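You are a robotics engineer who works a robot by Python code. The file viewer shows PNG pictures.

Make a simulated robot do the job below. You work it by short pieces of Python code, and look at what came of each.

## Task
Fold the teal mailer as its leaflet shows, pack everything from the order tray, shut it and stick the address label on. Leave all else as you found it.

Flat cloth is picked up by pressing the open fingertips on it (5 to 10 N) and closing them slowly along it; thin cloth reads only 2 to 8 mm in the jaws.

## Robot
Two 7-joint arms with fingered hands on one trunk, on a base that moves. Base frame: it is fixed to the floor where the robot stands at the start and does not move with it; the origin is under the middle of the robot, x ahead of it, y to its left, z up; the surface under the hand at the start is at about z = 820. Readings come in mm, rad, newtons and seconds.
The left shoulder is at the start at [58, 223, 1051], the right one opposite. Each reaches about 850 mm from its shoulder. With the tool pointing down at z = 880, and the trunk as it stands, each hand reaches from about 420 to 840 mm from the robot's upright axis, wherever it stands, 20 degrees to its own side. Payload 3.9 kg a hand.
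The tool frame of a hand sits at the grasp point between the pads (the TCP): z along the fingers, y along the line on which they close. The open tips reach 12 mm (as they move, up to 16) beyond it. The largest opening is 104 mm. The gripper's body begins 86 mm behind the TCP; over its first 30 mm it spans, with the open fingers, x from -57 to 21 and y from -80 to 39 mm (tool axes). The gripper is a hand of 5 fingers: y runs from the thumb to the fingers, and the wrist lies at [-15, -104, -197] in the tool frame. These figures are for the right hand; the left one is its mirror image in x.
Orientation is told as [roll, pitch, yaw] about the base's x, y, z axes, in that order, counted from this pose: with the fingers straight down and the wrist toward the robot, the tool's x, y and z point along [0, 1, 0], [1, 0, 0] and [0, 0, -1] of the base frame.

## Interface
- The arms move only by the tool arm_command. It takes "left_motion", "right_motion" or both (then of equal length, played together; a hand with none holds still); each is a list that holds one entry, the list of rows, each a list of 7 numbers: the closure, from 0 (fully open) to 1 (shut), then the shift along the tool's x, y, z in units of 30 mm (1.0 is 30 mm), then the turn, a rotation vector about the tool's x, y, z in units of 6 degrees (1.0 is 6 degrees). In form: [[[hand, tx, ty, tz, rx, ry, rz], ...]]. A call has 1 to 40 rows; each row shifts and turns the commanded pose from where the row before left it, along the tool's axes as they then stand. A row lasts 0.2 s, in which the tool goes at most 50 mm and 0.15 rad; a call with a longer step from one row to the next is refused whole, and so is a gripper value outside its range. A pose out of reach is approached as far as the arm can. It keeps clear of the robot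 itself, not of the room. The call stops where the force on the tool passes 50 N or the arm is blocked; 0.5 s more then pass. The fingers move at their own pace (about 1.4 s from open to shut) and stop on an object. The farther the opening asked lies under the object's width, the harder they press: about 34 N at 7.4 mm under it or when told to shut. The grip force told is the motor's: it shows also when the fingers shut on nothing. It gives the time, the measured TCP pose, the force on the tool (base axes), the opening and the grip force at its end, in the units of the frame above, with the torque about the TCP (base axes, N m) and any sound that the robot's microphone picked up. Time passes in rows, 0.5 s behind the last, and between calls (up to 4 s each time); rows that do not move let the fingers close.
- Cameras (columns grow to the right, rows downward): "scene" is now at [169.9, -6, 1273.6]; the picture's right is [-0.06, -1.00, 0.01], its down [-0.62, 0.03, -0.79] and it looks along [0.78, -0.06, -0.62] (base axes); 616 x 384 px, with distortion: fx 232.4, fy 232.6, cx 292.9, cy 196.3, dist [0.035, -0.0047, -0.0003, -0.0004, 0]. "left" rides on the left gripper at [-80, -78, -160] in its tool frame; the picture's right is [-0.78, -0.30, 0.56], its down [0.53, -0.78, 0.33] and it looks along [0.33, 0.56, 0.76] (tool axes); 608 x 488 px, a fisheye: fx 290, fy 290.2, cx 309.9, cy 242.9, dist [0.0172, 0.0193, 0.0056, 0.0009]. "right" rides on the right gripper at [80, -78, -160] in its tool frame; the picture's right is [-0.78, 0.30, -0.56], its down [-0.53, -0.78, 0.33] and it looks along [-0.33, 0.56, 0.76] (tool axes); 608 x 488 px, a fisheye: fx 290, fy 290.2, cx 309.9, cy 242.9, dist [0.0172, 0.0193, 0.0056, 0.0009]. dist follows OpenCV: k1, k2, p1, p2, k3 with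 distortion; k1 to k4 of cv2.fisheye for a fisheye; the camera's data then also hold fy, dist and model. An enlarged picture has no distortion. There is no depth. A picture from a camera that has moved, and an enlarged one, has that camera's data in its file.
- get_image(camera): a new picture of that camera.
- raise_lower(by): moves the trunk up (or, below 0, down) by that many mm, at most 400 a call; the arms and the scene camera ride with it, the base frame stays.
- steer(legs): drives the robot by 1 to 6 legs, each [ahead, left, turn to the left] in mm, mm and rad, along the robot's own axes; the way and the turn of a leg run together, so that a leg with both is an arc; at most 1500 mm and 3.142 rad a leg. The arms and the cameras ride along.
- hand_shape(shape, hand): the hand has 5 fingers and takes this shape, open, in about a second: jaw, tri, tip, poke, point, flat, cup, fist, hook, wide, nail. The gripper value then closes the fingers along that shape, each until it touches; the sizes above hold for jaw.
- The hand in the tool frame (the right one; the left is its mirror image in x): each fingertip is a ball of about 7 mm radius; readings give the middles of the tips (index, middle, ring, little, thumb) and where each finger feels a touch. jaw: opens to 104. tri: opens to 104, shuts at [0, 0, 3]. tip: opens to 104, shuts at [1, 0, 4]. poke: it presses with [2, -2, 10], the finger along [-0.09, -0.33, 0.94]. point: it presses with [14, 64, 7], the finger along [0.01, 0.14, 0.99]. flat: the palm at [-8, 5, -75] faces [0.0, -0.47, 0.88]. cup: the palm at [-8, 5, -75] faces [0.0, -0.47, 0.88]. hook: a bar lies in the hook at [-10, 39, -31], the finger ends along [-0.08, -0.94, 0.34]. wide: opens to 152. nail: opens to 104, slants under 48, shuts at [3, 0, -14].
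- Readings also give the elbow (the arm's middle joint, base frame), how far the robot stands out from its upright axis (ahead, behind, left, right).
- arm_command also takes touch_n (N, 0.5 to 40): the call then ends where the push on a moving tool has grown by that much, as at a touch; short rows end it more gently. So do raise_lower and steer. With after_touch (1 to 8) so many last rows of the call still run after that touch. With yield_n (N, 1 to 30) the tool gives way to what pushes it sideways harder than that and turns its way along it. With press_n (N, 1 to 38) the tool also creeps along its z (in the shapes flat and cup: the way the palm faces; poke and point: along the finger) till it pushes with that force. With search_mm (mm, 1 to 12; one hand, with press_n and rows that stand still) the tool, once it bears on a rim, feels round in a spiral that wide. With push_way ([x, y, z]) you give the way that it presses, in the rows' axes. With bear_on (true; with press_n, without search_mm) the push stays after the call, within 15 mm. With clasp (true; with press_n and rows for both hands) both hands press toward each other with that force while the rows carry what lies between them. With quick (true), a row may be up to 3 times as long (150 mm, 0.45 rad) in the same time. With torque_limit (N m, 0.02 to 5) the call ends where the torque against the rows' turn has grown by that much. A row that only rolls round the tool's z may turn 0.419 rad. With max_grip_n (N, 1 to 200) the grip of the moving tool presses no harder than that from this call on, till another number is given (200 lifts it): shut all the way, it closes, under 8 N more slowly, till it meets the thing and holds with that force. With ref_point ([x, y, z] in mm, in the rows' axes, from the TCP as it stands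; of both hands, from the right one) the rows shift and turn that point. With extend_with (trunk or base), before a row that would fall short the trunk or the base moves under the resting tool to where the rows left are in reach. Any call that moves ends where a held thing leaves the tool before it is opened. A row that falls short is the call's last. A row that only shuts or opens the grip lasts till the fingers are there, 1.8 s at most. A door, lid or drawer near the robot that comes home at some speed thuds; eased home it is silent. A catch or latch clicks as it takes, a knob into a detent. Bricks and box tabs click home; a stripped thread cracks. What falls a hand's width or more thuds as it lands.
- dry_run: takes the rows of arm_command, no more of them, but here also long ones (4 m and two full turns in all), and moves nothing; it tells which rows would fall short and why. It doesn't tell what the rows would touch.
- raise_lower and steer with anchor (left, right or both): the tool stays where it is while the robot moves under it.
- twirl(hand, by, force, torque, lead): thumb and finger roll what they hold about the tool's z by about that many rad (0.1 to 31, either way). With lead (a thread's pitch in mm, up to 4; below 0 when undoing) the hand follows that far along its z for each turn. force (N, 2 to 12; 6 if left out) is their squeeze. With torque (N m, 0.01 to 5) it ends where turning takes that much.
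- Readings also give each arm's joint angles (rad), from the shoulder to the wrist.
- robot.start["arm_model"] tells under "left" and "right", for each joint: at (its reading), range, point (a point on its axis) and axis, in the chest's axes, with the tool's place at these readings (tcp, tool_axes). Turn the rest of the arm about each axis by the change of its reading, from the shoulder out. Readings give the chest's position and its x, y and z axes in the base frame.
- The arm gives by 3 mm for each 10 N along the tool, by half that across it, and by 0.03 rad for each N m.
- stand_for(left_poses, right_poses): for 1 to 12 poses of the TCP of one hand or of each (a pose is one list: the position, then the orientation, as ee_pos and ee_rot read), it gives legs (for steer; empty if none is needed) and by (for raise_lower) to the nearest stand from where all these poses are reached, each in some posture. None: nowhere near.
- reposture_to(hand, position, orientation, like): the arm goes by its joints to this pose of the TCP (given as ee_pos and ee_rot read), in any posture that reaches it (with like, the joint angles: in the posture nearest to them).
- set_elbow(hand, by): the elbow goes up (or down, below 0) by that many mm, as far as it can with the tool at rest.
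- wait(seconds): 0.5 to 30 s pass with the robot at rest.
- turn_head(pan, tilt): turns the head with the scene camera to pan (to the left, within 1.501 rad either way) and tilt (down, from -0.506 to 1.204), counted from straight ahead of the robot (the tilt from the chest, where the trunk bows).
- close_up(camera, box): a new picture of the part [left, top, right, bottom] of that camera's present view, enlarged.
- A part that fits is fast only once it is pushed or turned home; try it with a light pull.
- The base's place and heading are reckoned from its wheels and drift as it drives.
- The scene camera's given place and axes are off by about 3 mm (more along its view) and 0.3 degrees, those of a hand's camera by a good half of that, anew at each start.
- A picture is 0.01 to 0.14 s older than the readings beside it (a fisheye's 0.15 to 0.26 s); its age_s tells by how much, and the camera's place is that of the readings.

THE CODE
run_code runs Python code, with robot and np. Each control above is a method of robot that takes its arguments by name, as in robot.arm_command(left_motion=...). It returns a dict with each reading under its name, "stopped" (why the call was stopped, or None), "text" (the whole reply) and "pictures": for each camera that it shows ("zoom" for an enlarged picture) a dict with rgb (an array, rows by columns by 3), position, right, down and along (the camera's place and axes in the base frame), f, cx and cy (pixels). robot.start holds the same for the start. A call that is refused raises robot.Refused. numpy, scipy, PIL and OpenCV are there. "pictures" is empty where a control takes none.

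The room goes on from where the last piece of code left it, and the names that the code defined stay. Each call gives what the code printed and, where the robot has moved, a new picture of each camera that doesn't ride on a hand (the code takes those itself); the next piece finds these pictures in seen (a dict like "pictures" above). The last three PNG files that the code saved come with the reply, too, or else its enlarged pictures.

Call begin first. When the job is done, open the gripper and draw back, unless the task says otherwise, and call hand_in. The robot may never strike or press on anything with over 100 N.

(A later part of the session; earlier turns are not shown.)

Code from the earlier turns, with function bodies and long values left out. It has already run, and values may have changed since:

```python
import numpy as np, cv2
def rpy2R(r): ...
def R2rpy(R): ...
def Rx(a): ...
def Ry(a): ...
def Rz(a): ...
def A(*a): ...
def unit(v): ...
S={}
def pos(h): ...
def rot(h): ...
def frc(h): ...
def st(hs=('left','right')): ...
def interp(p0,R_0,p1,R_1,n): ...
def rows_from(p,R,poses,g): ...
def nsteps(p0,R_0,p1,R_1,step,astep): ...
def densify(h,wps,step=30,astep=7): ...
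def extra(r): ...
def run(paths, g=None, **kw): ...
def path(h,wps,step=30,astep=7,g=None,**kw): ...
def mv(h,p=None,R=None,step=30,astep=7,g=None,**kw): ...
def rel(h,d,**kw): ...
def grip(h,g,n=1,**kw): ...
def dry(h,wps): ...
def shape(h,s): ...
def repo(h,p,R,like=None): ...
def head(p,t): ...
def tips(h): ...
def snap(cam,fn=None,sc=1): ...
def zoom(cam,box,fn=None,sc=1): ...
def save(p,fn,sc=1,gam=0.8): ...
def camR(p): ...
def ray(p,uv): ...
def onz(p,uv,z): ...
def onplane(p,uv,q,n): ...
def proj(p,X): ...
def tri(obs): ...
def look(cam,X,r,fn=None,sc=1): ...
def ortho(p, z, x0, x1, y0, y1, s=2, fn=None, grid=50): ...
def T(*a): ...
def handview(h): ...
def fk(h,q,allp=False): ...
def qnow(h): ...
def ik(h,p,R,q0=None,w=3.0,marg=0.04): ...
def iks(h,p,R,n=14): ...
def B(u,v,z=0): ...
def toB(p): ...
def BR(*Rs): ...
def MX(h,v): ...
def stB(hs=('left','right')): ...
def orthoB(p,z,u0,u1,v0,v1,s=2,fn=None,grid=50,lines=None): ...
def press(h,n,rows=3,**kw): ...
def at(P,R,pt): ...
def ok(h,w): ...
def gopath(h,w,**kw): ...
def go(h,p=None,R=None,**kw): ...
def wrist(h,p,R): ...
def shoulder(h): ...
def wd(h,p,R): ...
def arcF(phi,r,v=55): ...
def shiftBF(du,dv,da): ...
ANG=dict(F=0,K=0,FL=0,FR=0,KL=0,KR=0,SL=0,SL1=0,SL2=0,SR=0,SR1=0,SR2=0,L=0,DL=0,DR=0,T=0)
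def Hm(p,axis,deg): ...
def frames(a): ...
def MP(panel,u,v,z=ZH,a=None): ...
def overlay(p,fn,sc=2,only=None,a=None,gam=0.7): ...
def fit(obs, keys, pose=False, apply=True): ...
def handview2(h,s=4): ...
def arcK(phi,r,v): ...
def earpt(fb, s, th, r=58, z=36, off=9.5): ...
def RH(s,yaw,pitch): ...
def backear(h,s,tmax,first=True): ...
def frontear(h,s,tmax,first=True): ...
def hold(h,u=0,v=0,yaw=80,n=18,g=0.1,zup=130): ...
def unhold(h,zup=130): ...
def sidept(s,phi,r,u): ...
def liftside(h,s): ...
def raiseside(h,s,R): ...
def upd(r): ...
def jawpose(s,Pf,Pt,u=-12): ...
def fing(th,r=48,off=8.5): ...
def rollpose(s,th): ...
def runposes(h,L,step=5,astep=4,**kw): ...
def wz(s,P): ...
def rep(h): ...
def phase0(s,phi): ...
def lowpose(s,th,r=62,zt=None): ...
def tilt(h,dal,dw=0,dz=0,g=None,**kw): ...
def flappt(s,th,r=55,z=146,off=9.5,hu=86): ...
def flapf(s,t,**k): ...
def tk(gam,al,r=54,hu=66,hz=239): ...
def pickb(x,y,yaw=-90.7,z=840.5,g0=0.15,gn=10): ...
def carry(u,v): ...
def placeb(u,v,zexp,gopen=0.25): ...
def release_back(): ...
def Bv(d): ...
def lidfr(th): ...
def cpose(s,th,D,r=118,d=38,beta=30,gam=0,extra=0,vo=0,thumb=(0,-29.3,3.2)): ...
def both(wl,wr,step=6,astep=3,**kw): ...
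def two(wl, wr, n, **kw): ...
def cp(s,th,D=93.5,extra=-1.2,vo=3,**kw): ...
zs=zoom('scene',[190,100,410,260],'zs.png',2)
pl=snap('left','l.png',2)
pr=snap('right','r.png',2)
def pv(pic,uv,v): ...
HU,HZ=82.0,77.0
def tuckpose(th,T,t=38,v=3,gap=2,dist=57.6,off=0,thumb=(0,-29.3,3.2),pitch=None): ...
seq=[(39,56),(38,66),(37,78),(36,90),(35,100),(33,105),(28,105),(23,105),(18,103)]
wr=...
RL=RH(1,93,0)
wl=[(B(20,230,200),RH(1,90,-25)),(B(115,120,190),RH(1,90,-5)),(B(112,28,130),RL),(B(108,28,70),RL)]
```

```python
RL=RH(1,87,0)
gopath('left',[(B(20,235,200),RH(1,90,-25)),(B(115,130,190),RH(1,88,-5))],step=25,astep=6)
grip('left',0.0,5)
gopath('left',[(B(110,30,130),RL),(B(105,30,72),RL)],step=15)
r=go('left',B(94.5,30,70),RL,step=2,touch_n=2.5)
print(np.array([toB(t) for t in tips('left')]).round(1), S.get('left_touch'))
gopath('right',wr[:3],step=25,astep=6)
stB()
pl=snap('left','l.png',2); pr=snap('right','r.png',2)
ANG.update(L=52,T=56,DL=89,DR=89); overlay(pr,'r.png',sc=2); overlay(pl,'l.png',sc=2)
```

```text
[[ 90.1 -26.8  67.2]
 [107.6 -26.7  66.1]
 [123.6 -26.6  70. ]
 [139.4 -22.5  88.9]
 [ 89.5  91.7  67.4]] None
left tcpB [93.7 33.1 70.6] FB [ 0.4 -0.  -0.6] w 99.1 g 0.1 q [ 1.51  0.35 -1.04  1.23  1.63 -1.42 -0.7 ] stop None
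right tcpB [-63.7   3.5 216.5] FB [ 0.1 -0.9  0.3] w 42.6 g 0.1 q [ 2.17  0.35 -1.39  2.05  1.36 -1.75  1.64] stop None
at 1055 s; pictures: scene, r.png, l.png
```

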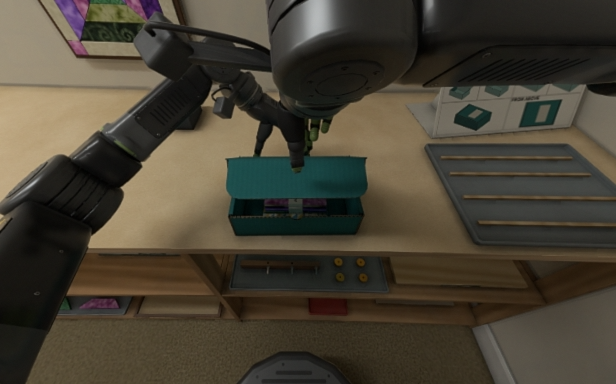

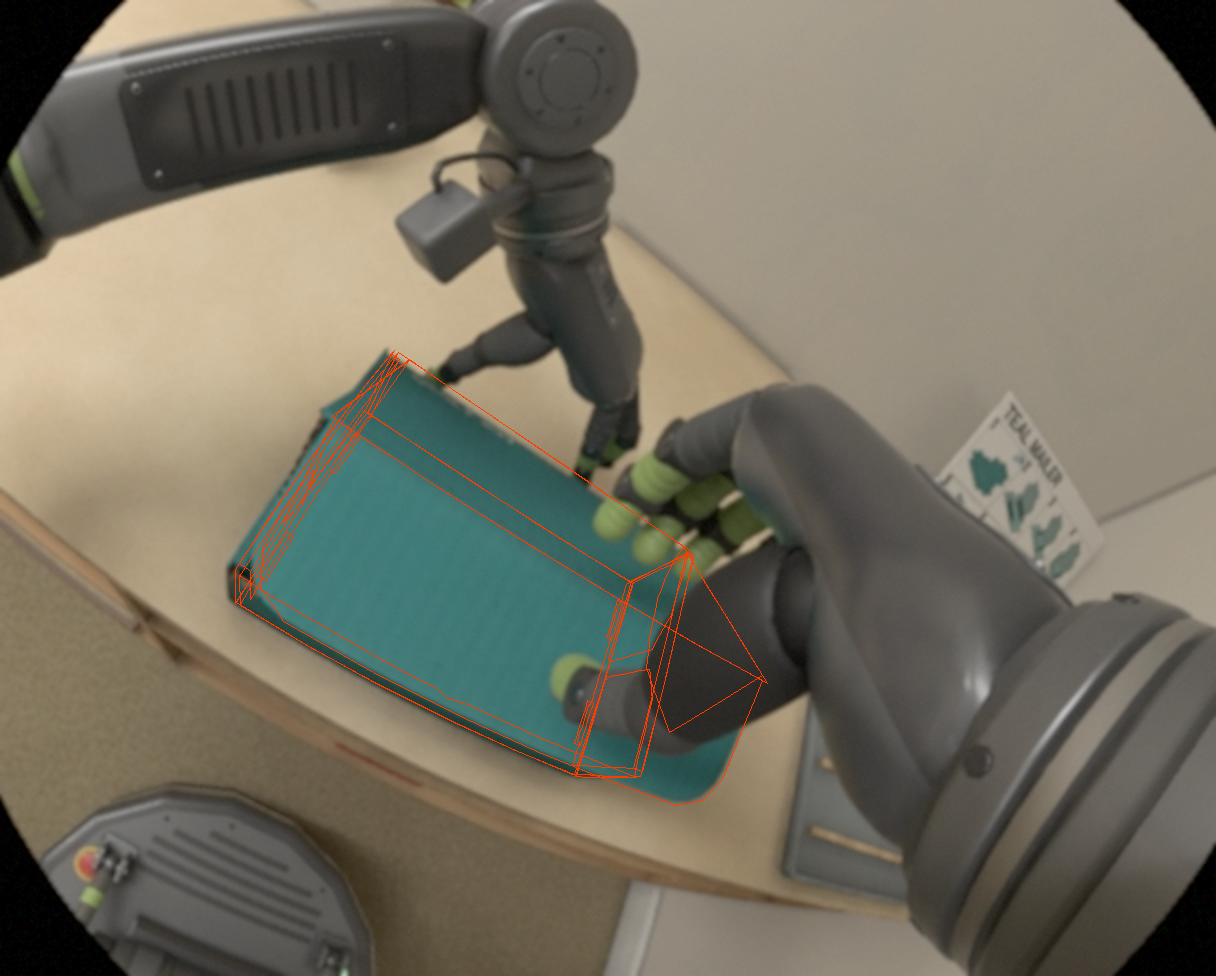

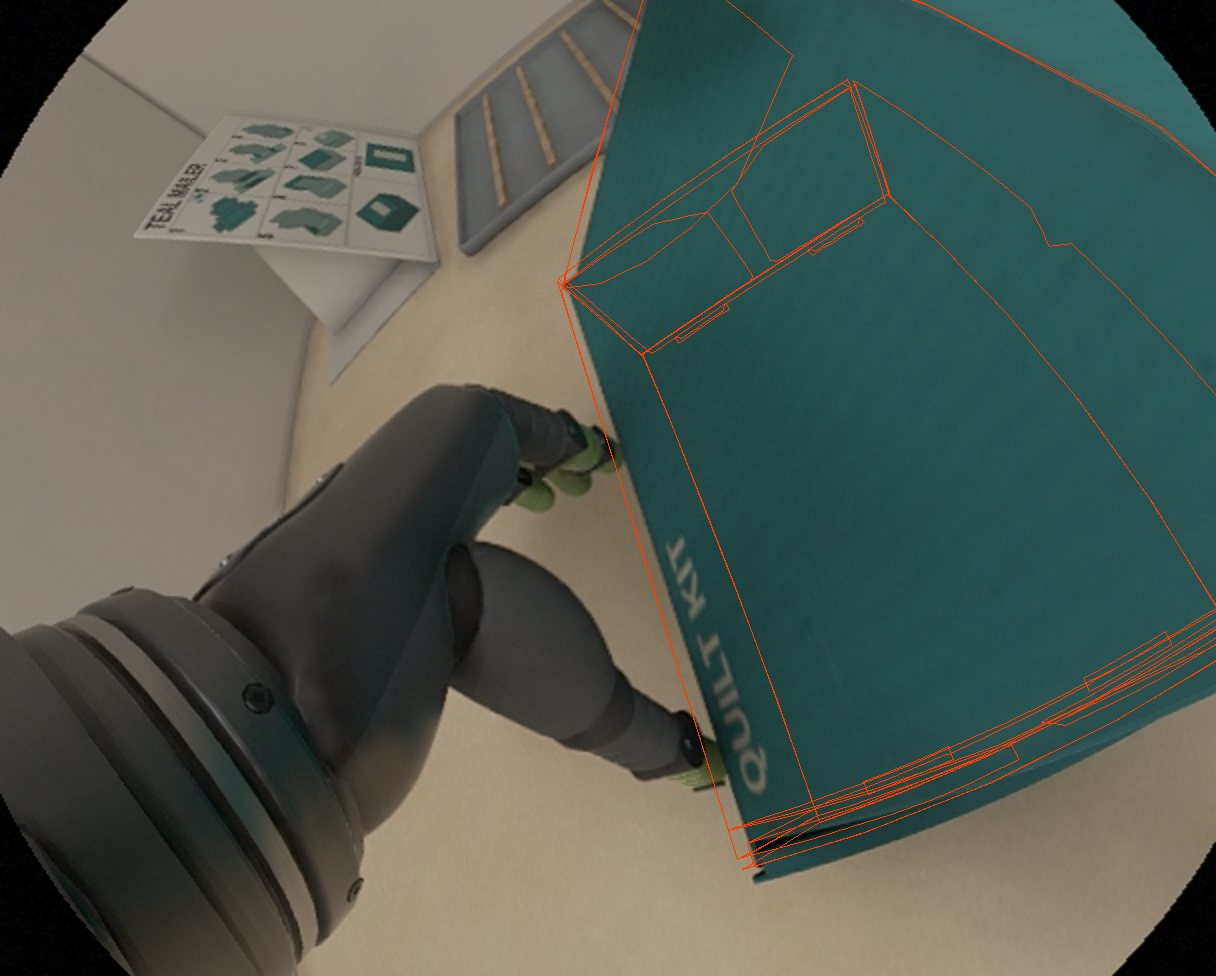

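```python
go('left',B(91.8,32,70),RL,step=2)
print(np.array([toB(t) for t in tips('left')]).round(1)[[0,4]], S.get('left_touch'))
HU=81.0
w=[tuckpose(39,56,off=8,pitch=2)[0]]+[tuckpose(*x)[0] for x in [(39,56),(38.5,62),(38,70),(37,80),(36,90)]]
r=gopath('right',w,step=4,astep=3,touch_n=12)
stB(); print(S.get('left_touch'),S.get('right_touch'))
print(np.array([toB(t) for t in tips('right')]).round(1)[[0,4]])
pl=snap('left','l.png',2); pr=snap('right','r.png',2)
```

```text
[[ 89.7 -27.8  67.8]
 [ 89.2  91.1  68.6]] None
left tcpB [92.6 32.4 70.2] FB [ 1.1 -0.   0.6] w 98.8 g 0.1 q [ 1.5   0.34 -1.04  1.22  1.63 -1.42 -0.71] stop None
right tcpB [-52.9   3.3 163.9] FB [-2.   0.1  1.6] w 39.8 g 0.2 q [ 2.09  0.32 -1.59  2.28  0.93 -1.78  1.89] stop None
[[-12.5, 54.6, -4.5], None, None, None, [-7.9, -59.1, -3.3]] [None, None, None, None, [0.4, -29.7, 10.2]]
[[-25.2   9.7 171. ]
 [-78.5   2.6 149.4]]
at 1060 s; pictures: scene, l.png, r.png
```

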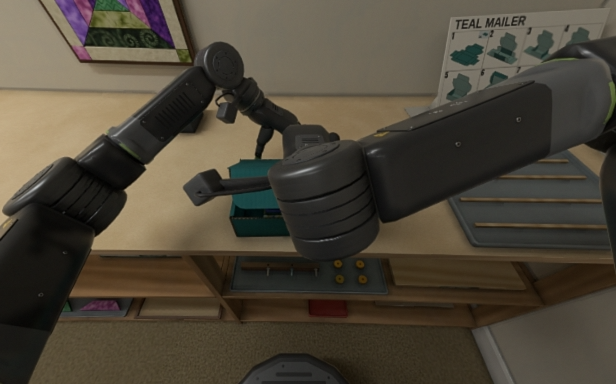

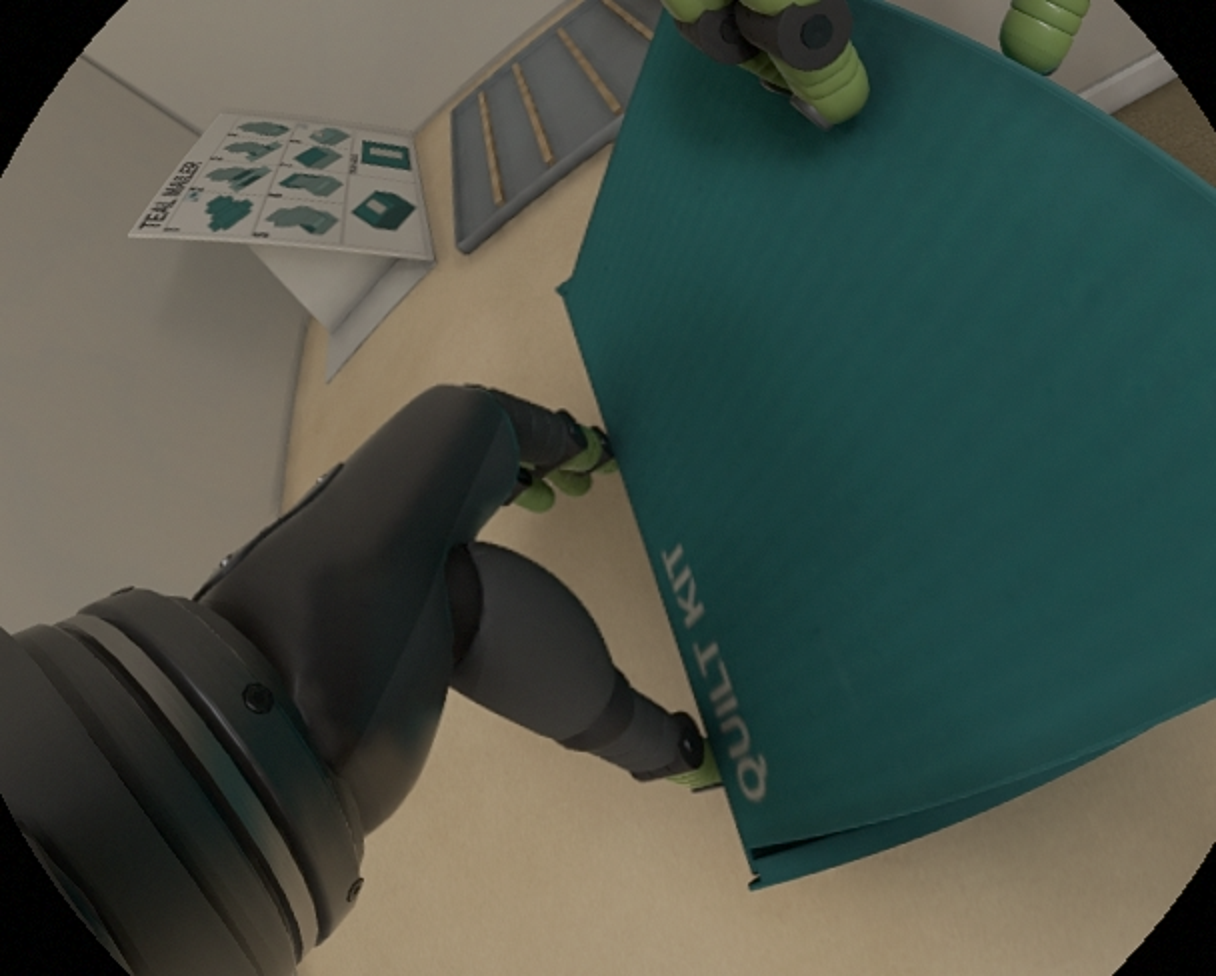

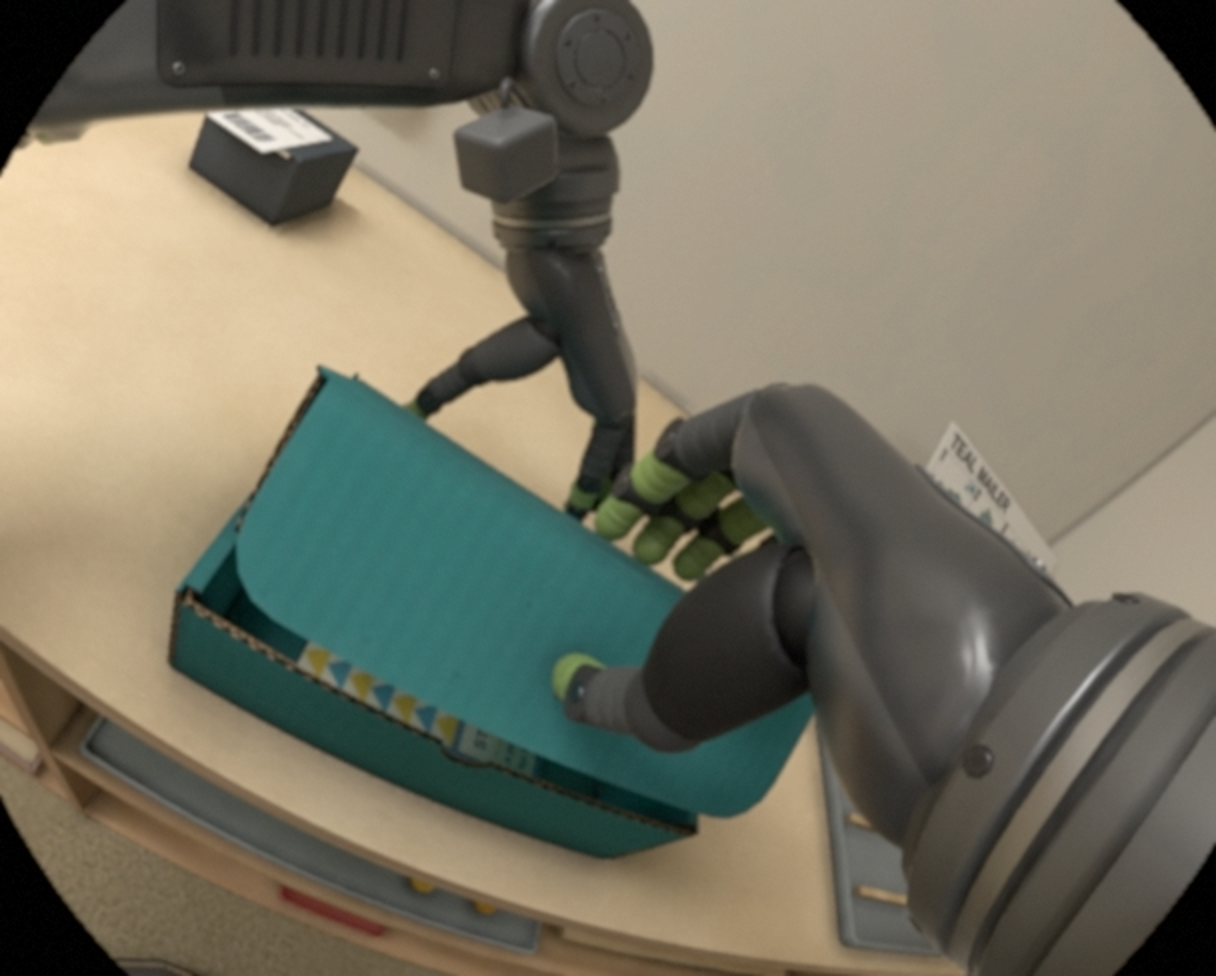

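```python
w=[tuckpose(*x)[0] for x in [(35,98),(33,104),(30,105),(28,105)]]
r=gopath('right',w,step=4,astep=3,touch_n=12)
stB(); print(S.get('left_touch'),S.get('right_touch'))
print(np.array([toB(t) for t in tips('right')]).round(1)[[0,4]])
pr=snap('right','r.png',2)
ANG.update(L=63,T=105); overlay(pr,'ov.png',sc=2)
zs=zoom('scene',[190,120,410,280],'zs.png',2)
```

```text
left tcpB [94.1 32.8 71.7] FB [ 4.9 -0.8  1.5] w 91.1 g 0.0 q [ 1.5   0.34 -1.05  1.21  1.63 -1.41 -0.71] stop None
right tcpB [-56.    3.3 134.4] FB [-3.5  0.4  3.2] w 41.6 g 0.0 q [ 2.15  0.22 -1.84  2.37  0.74 -1.81  2.15] stop None
[[-11.4, 47.3, -1.6], None, None, None, [-7.7, -55.8, -1.6]] [None, None, None, None, [1.2, -24.1, 6.9]]
[[-29.8   9.7 145.9]
 [-78.4   4.1 118. ]]
at 1066 s; pictures: scene, r.png, ov.png, zs.png
```

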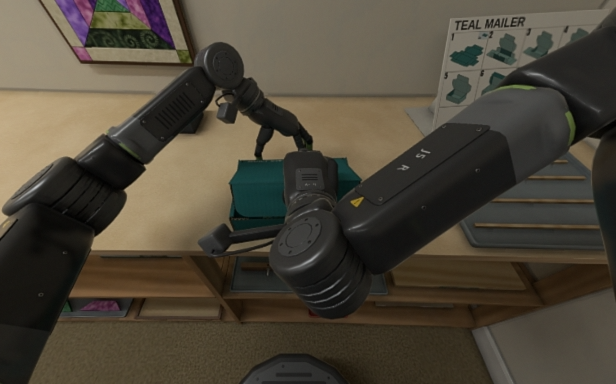

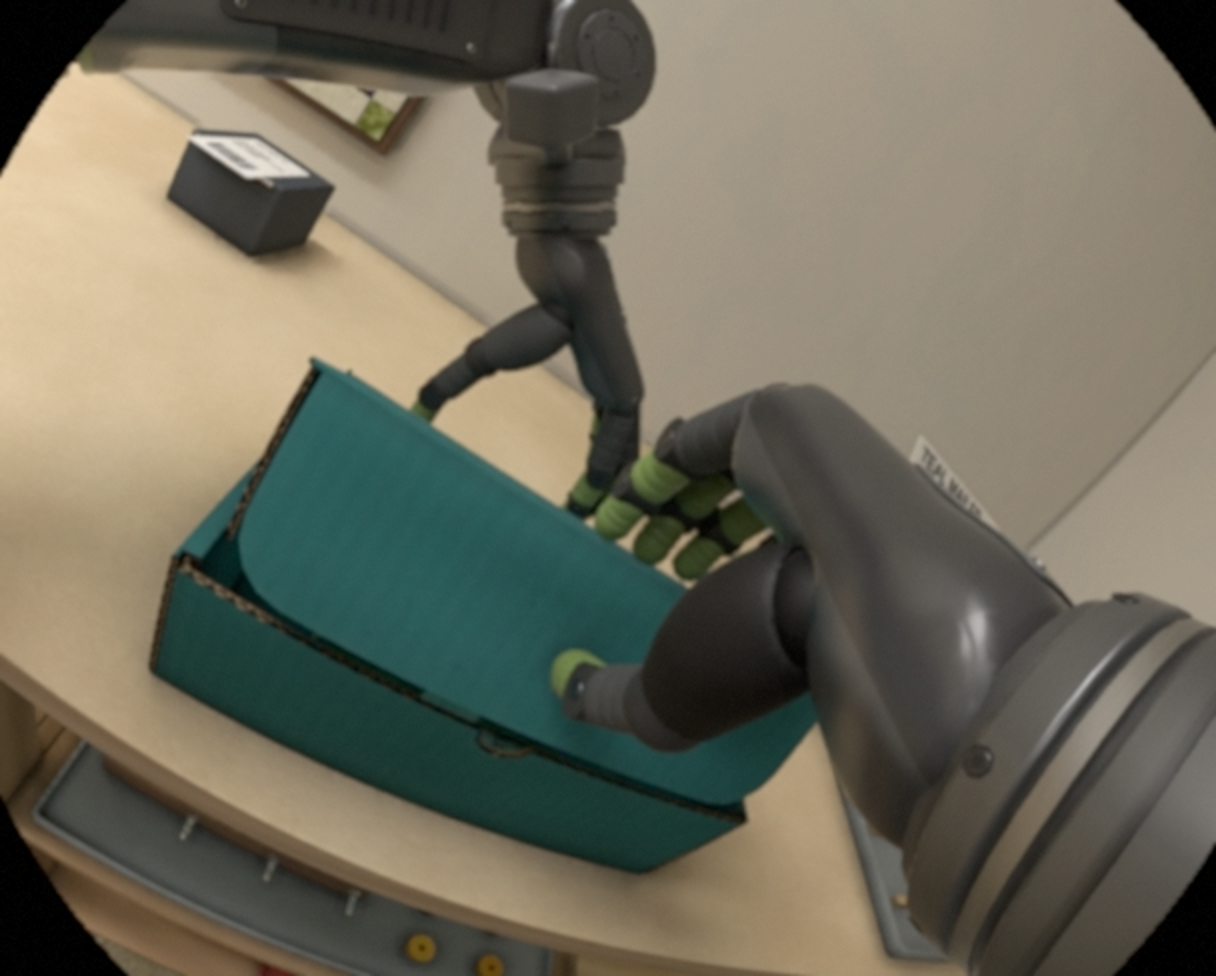

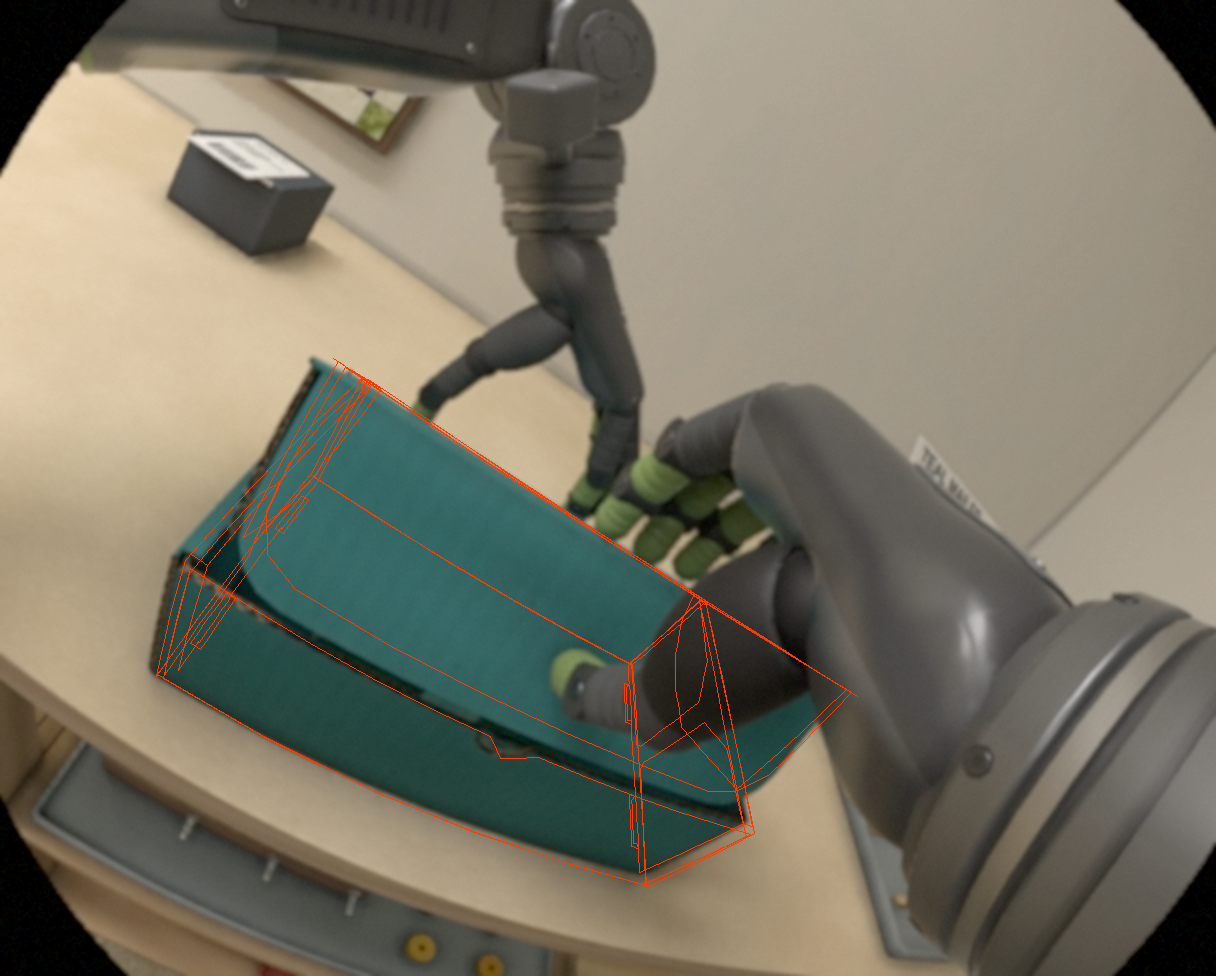

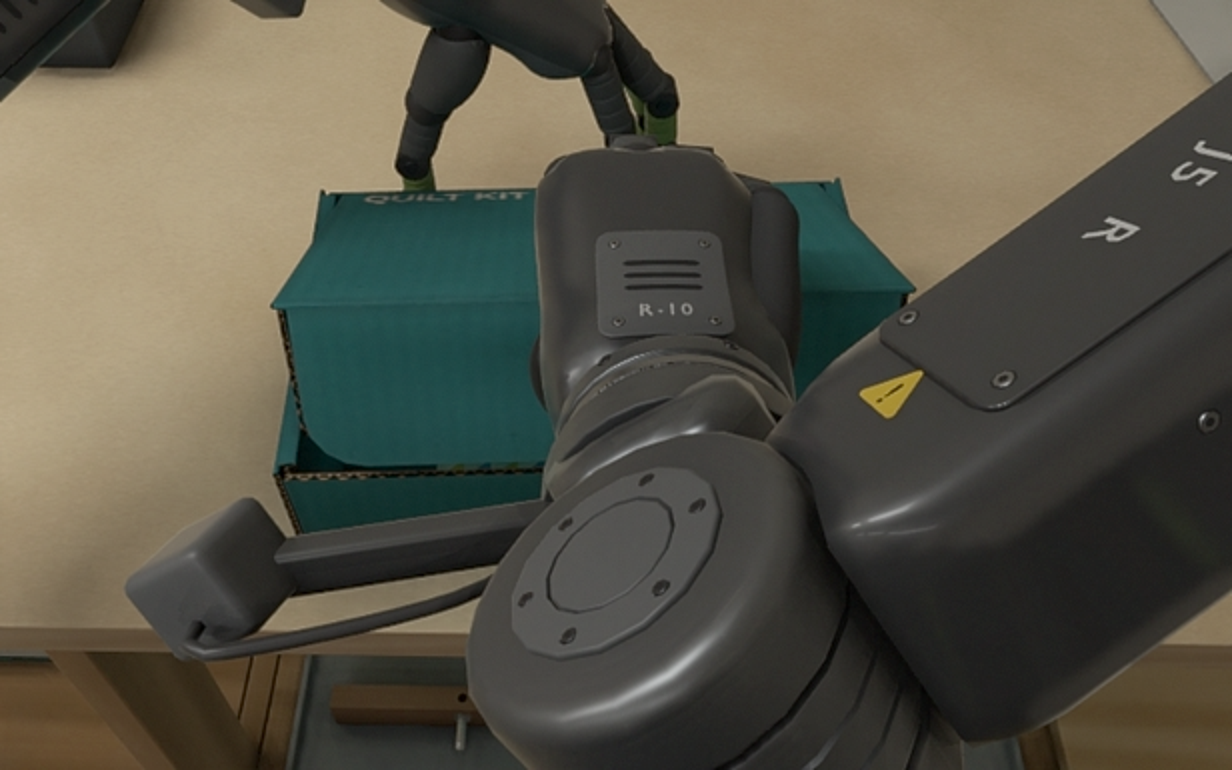

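```python
print('Ftop',toB(onz(pr,np.array((183,562))/2,895.5)).round(1),toB(onz(pr,np.array((742,818))/2,895.5)).round(1),'scene',toB(onz(zs,np.array((280,476))/2,895.5)).round(1))
print('Fbot',toB(onz(pr,np.array((153,668))/2,820)).round(1),toB(onz(pr,np.array((642,872))/2,820)).round(1))
print('back',toB(onz(zs,np.array((400,193))/2,898.5)).round(1),toB(onz(zs,np.array((800,183))/2,898.5)).round(1))
def ray2(pic,uv):
    a=toB(onz(pic,np.array(uv)/2,820+150)); b=toB(onz(pic,np.array(uv)/2,820+75)); return a,b
def circ(pic,uv,c,rad,lo=60,hi=200):
    a,b=ray2(pic,uv); zz=np.arange(lo,hi,0.1); P=b+(a-b)*((zz-75)/75)[:,None]
    d=np.hypot(P[:,0]-c[0],P[:,2]-c[1])-rad; i=np.where(np.diff(np.sign(d)))[0]
    return [P[j].round(1) for j in i]
for uv in [(273,304),(914,291)]: print('lid',circ(zs,uv,(84,77),162.5))
print('lid r',circ(pr,(313,362),(84,77),162.5))
```

```text
Ftop [-83.4 126.7  75.5] [ -76.1 -122.2   75.5] scene [-80.8 124.9  75.5]
Fbot [-80.4 129.2   0. ] [ -74.7 -125.9    0. ]
back [82.2 92.  78.5] [  87.3 -103.6   78.5]
lid [array([-59.8, 114.9, 152.6])]
lid [array([ -58.4, -112.9,  155.1])]
lid r [array([-61.1, 118.7, 150. ])]
at 1066 s; pictures: none, as the robot has not moved
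```

```python
shiftBF(3.5,0,1.4); HU=81.5
w=[tuckpose(27,106,off=-1.8,t=37)[0],tuckpose(25.5,106,off=-1.8,t=37)[0]]
r=gopath('right',w,step=2,astep=2,touch_n=12)
stB(); print(S.get('left_touch'),S.get('right_touch'))
print(np.array([toB(t) for t in tips('right')]).round(1)[[0,4]])
pr=snap('right','r.png',2)
zs=zoom('scene',[190,120,410,280],'zs.png',2)
```

```text
BF {'c': array([ 566.  , -163.93,  820.  ]), 'a': np.float64(2.552643448528852)}
left tcpB [92.2 29.4 70.4] FB [ 3.4 -0.6  0.7] w 90.2 g 0.2 q [ 1.5   0.34 -1.05  1.21  1.63 -1.41 -0.71] stop None
right tcpB [-54.7   2.5 129.7] FB [-3.8  1.   2. ] w 41.4 g 0.1 q [ 2.14  0.24 -1.87  2.37  0.69 -1.77  2.12] stop None
[[-11.7, 49.3, -2.7], None, None, None, [-8.7, -56.2, -2.1]] [None, None, None, None, [-0.1, -23.2, 5.9]]
[[-28.5   8.9 141.1]
 [-75.8   3.1 113.3]]
at 1070 s; pictures: scene, r.png, zs.png
```

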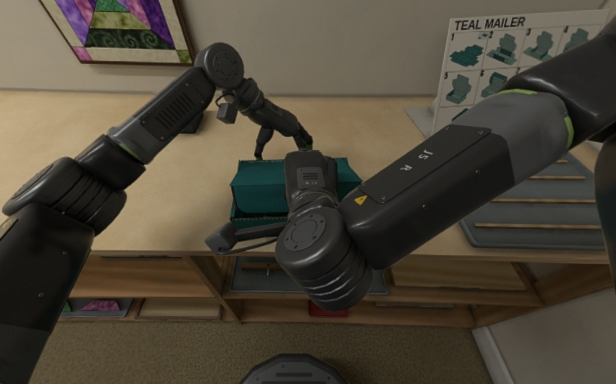

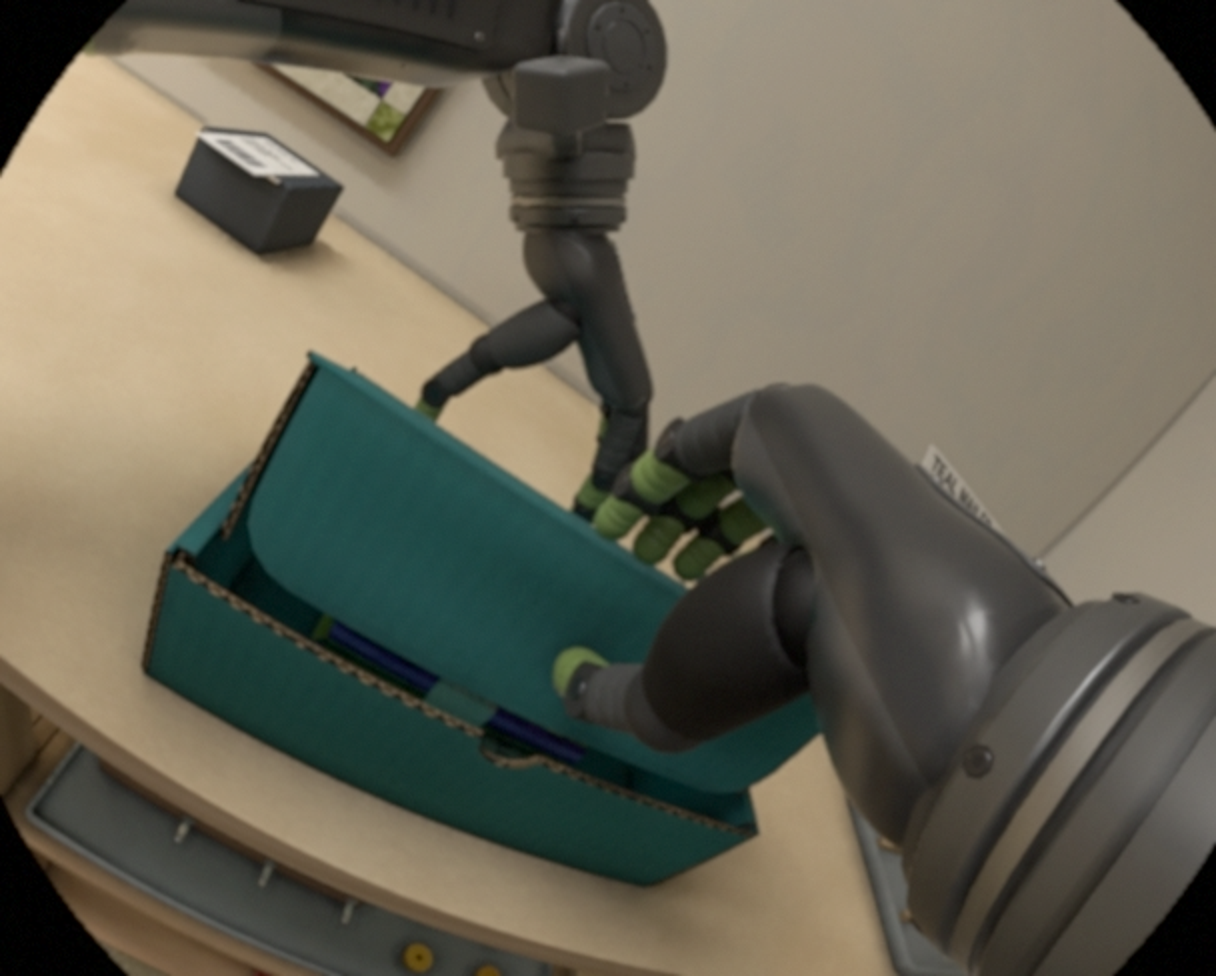

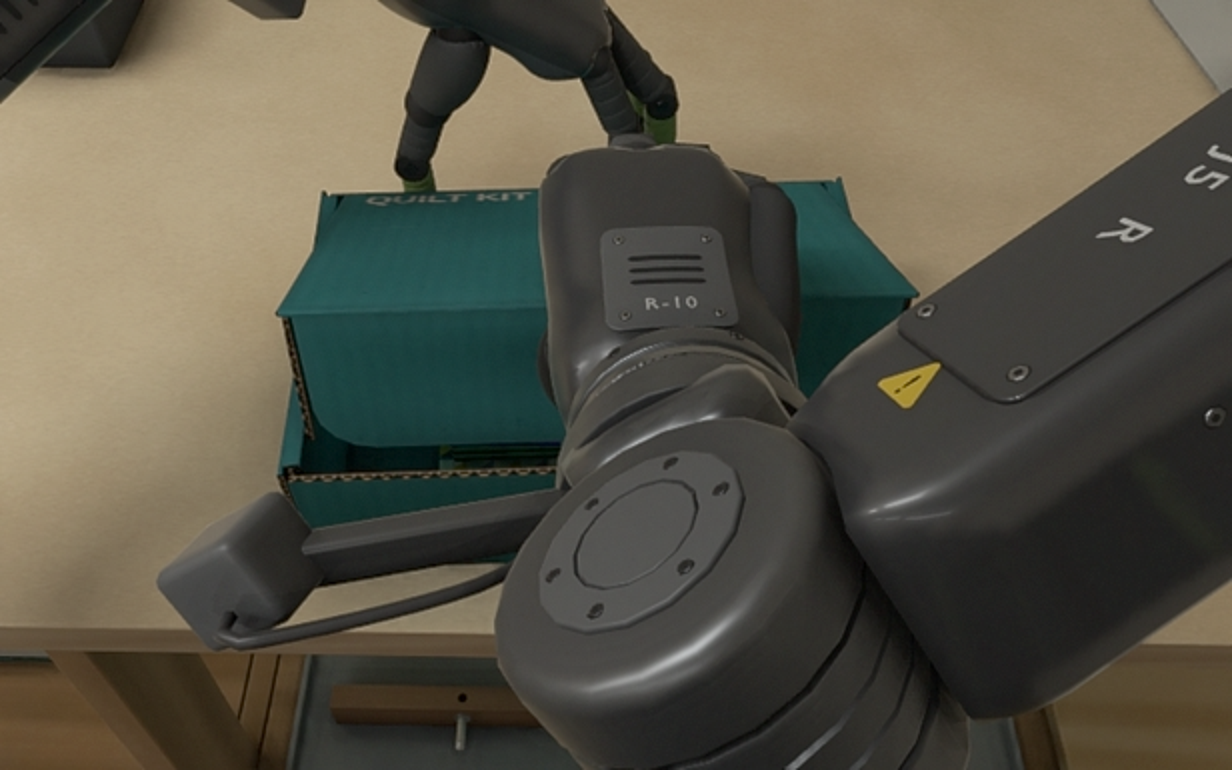

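```python
w=[tuckpose(th,T_,off=-1.8,t=t_)[0] for th,T_,t_ in [(23,105,37),(20.5,104,36.5),(18,103,35.5)]]
r=gopath('right',w,step=2.5,astep=2,touch_n=8)
stB(); print(S.get('left_touch'),S.get('right_touch'))
print(np.array([toB(t) for t in tips('right')]).round(1)[[0,4]])
pr=snap('right','r.png',2)
zs=zoom('scene',[190,120,410,280],'zs.png',2)
```

```text
left tcpB [92.3 29.3 70.4] FB [3.2 0.2 0.7] w 90.2 g 0.0 q [ 1.5   0.34 -1.05  1.21  1.63 -1.41 -0.71] stop None
right tcpB [-58.3   3.8 110. ] FB [-1.5 -0.   1.2] w 42.4 g 0.1 q [ 2.1   0.17 -1.96  2.4   0.56 -1.88  2.23] stop None
[[-12.1, 48.4, -2.5], None, None, None, [-8.4, -56.2, -2.4]] [[5.9, 22.7, 7.9], [-11.2, 23.8, 7.5], None, None, [-0.2, -24.0, 7.4]]
[[-33.2  10.2 123.8]
 [-79.8   3.7  90.8]]
at 1076 s; pictures: scene, r.png, zs.png
```

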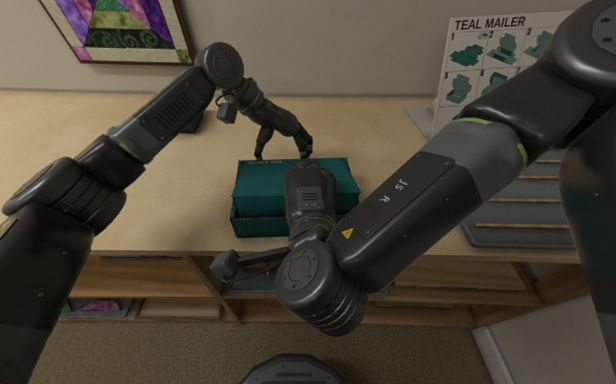

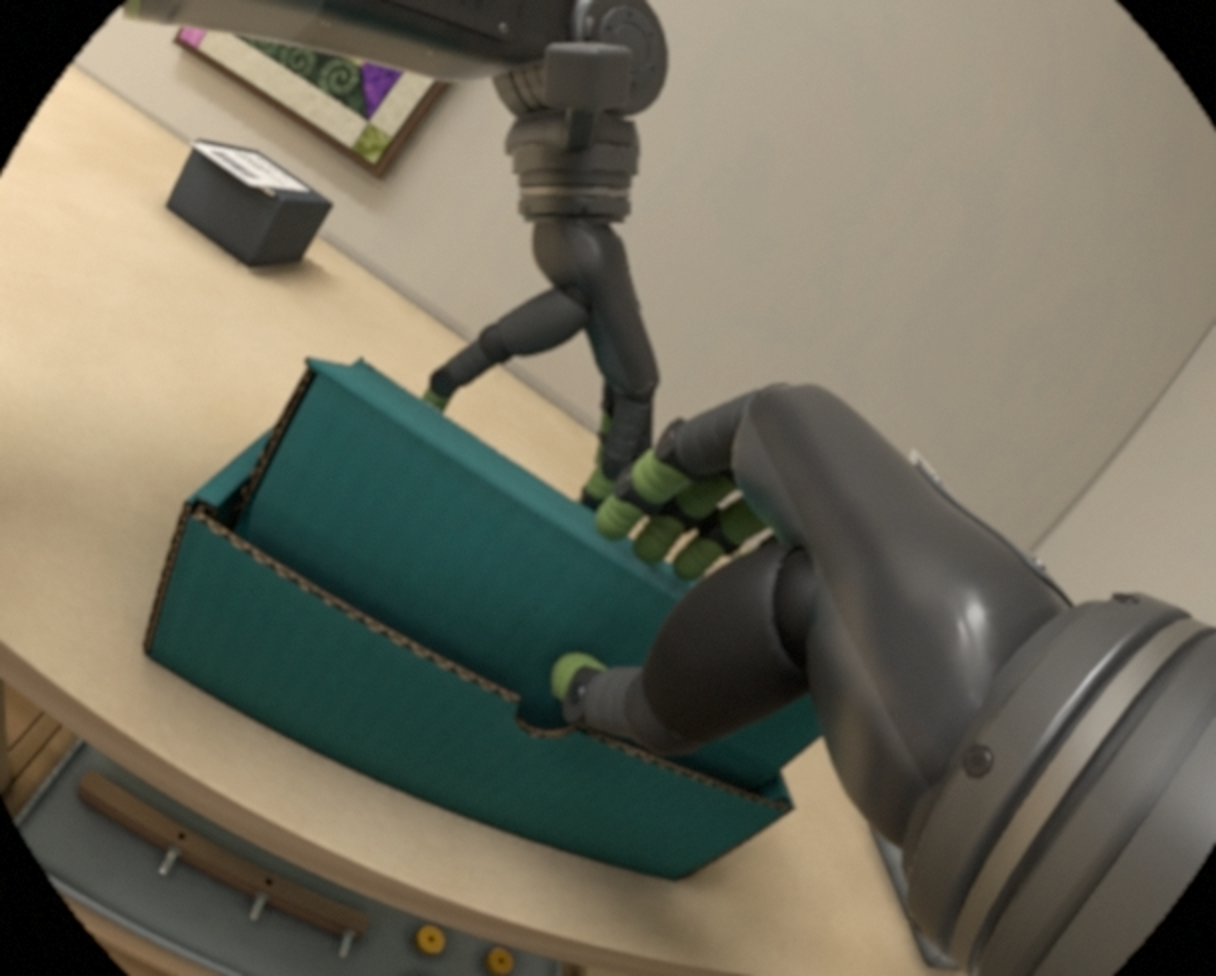

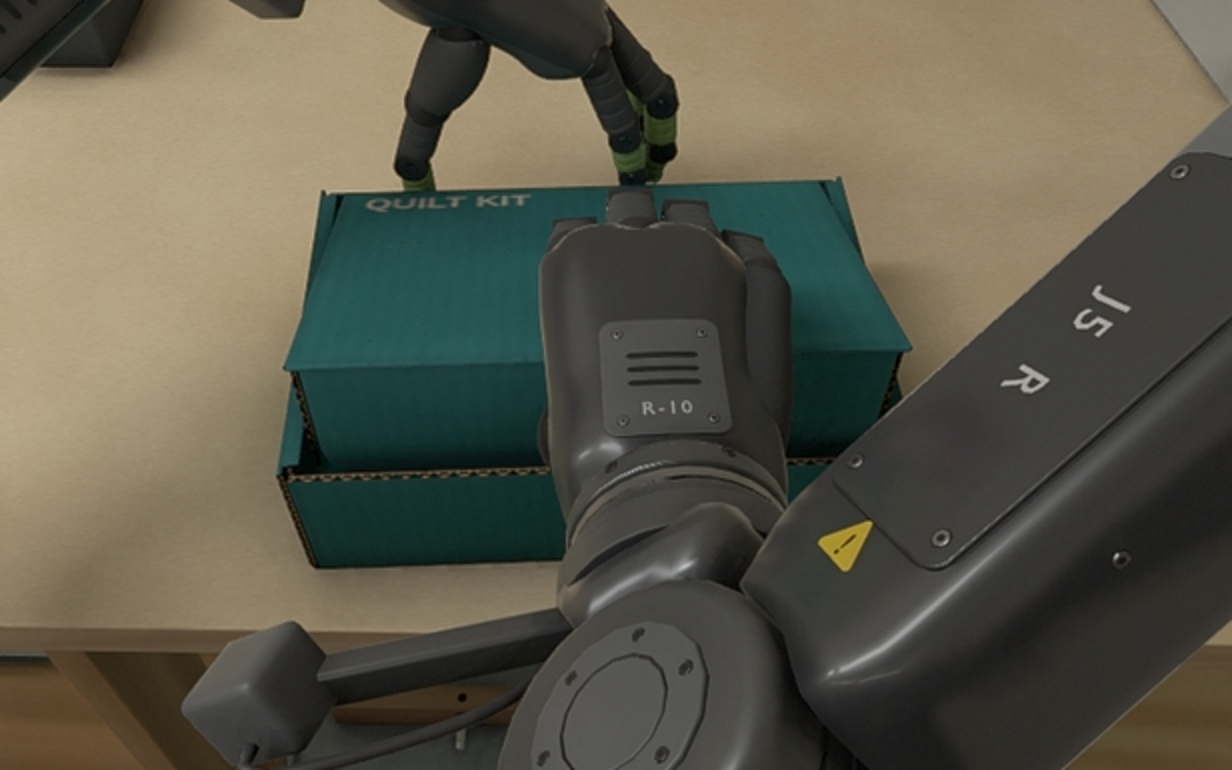

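```python
f0=toB(tips('right')[0]); rel0=np.array([f0[0]-HU,f0[2]-HZ]); rad=np.hypot(*rel0); ang0=np.degrees(np.arctan2(rel0[1],-rel0[0])); print(rad,ang0)
def fpose(ang,pitch,g):
    a=np.radians(ang); P=B(HU-rad*np.cos(a),f0[1],HZ+rad*np.sin(a)); R=BR(Ry(-pitch))
    y=28.3+(0.6-g)*52
    p,R=at(P,R,(6.4,y,3.6)); return (p,R,g)
L=[fpose(ang0-1,33,0.6),fpose(ang0-3,22,0.55),fpose(ang0-5,18,0.35),fpose(ang0-9,18,0.3)]
r=runposes('right',L,step=3,astep=2.5,touch_n=14)
stB(); print(S.get('left_touch'),S.get('right_touch'))
print(np.array([toB(t) for t in tips('right')]).round(1)[[0,4]])
pr=snap('right','r.png',2)
```

```text
123.86044995506806 22.18656926768378
left tcpB [89.8 29.2 70.7] FB [-0.8 -0.2 -0.8] w 97.2 g 0.0 q [ 1.51  0.35 -1.04  1.22  1.63 -1.42 -0.7 ] stop None
right tcpB [-81.6   2.4  96.8] FB [1.8 0.5 3.1] w 75.0 g 0.1 q [ 2.11  0.27 -1.8   2.37  0.89 -1.7   2.1 ] stop None
None [[6.2, 41.2, 7.9], [-12.7, 45.0, 11.0], None, None, None]
[[ -38.1    7.6  107.5]
 [-122.8    2.6   80.3]]
at 1081 s; pictures: scene, r.png
```

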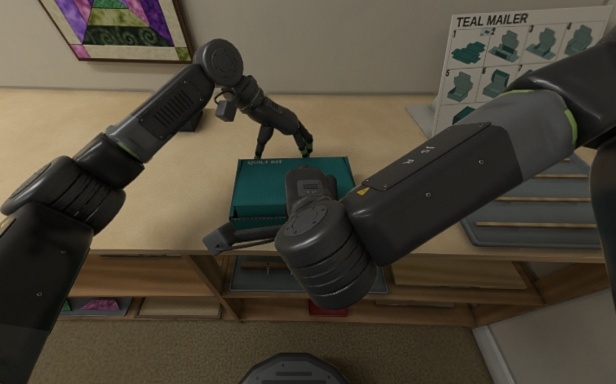

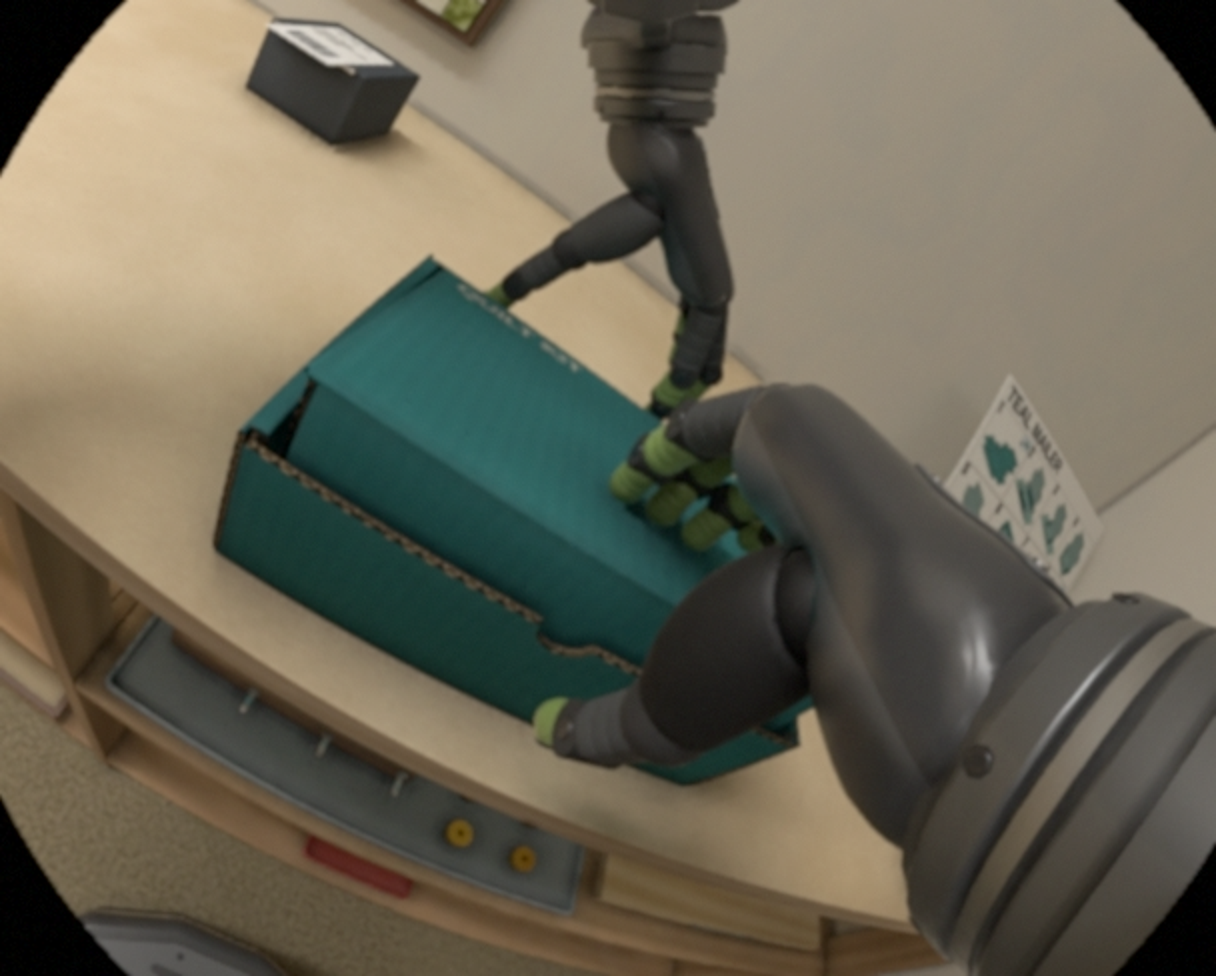

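```python
L=[fpose(10,18,0.3),fpose(6,18,0.3)]
r=runposes('right',L,step=2.5,astep=2.5,touch_n=8)
stB(['right']); print(np.array([toB(t) for t in tips('right')]).round(1)[[0,1,4]])
if not r['stopped']:
    for a_ in (4.5,3.5,2.5):
        r=runposes('right',[fpose(a_,18,0.3)],step=1,astep=2.5,touch_n=6)
        stB(['right']); print(a_,np.array([toB(t) for t in tips('right')]).round(1)[[0,1]])
        if r['stopped'] or frc('right')[2]>9: break
pr=snap('right','r.png',2); pl=snap('left','l.png',2)
```

```text
right tcpB [-82.2   3.7  77.5] FB [ 0.4  0.7 -0.6] w 73.5 g 0.0 q [ 2.07  0.24 -1.84  2.36  0.85 -1.71  2.13] stop None
[[ -40.    10.4   86.6]
 [ -40.    -7.    86.9]
 [-123.6    3.8   61.6]]
right tcpB [-86.    4.3  76.7] FB [-0.4  0.1 -0.4] w 73.5 g 0.1 q [ 2.06  0.24 -1.85  2.38  0.82 -1.7   2.14] stop None
4.5 [[-43.9  11.4  86.3]
 [-43.8  -6.   86.4]]
right tcpB [-83.7   2.5  75.3] FB [-0.4 -0.2  0.4] w 73.5 g 0.2 q [ 2.06  0.24 -1.86  2.38  0.82 -1.7   2.14] stop None
3.5 [[-41.6   9.5  84.8]
 [-41.4  -7.9  84.9]]
right tcpB [-87.2   3.7  71.9] FB [ 0.4 -1.   2.8] w 74.0 g 0.1 q [ 2.05  0.23 -1.86  2.37  0.82 -1.71  2.15] stop None
2.5 [[-45.   10.5  81.3]
 [-43.4  -7.1  82.5]]
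at 1090 s; pictures: scene, r.png, l.png
```

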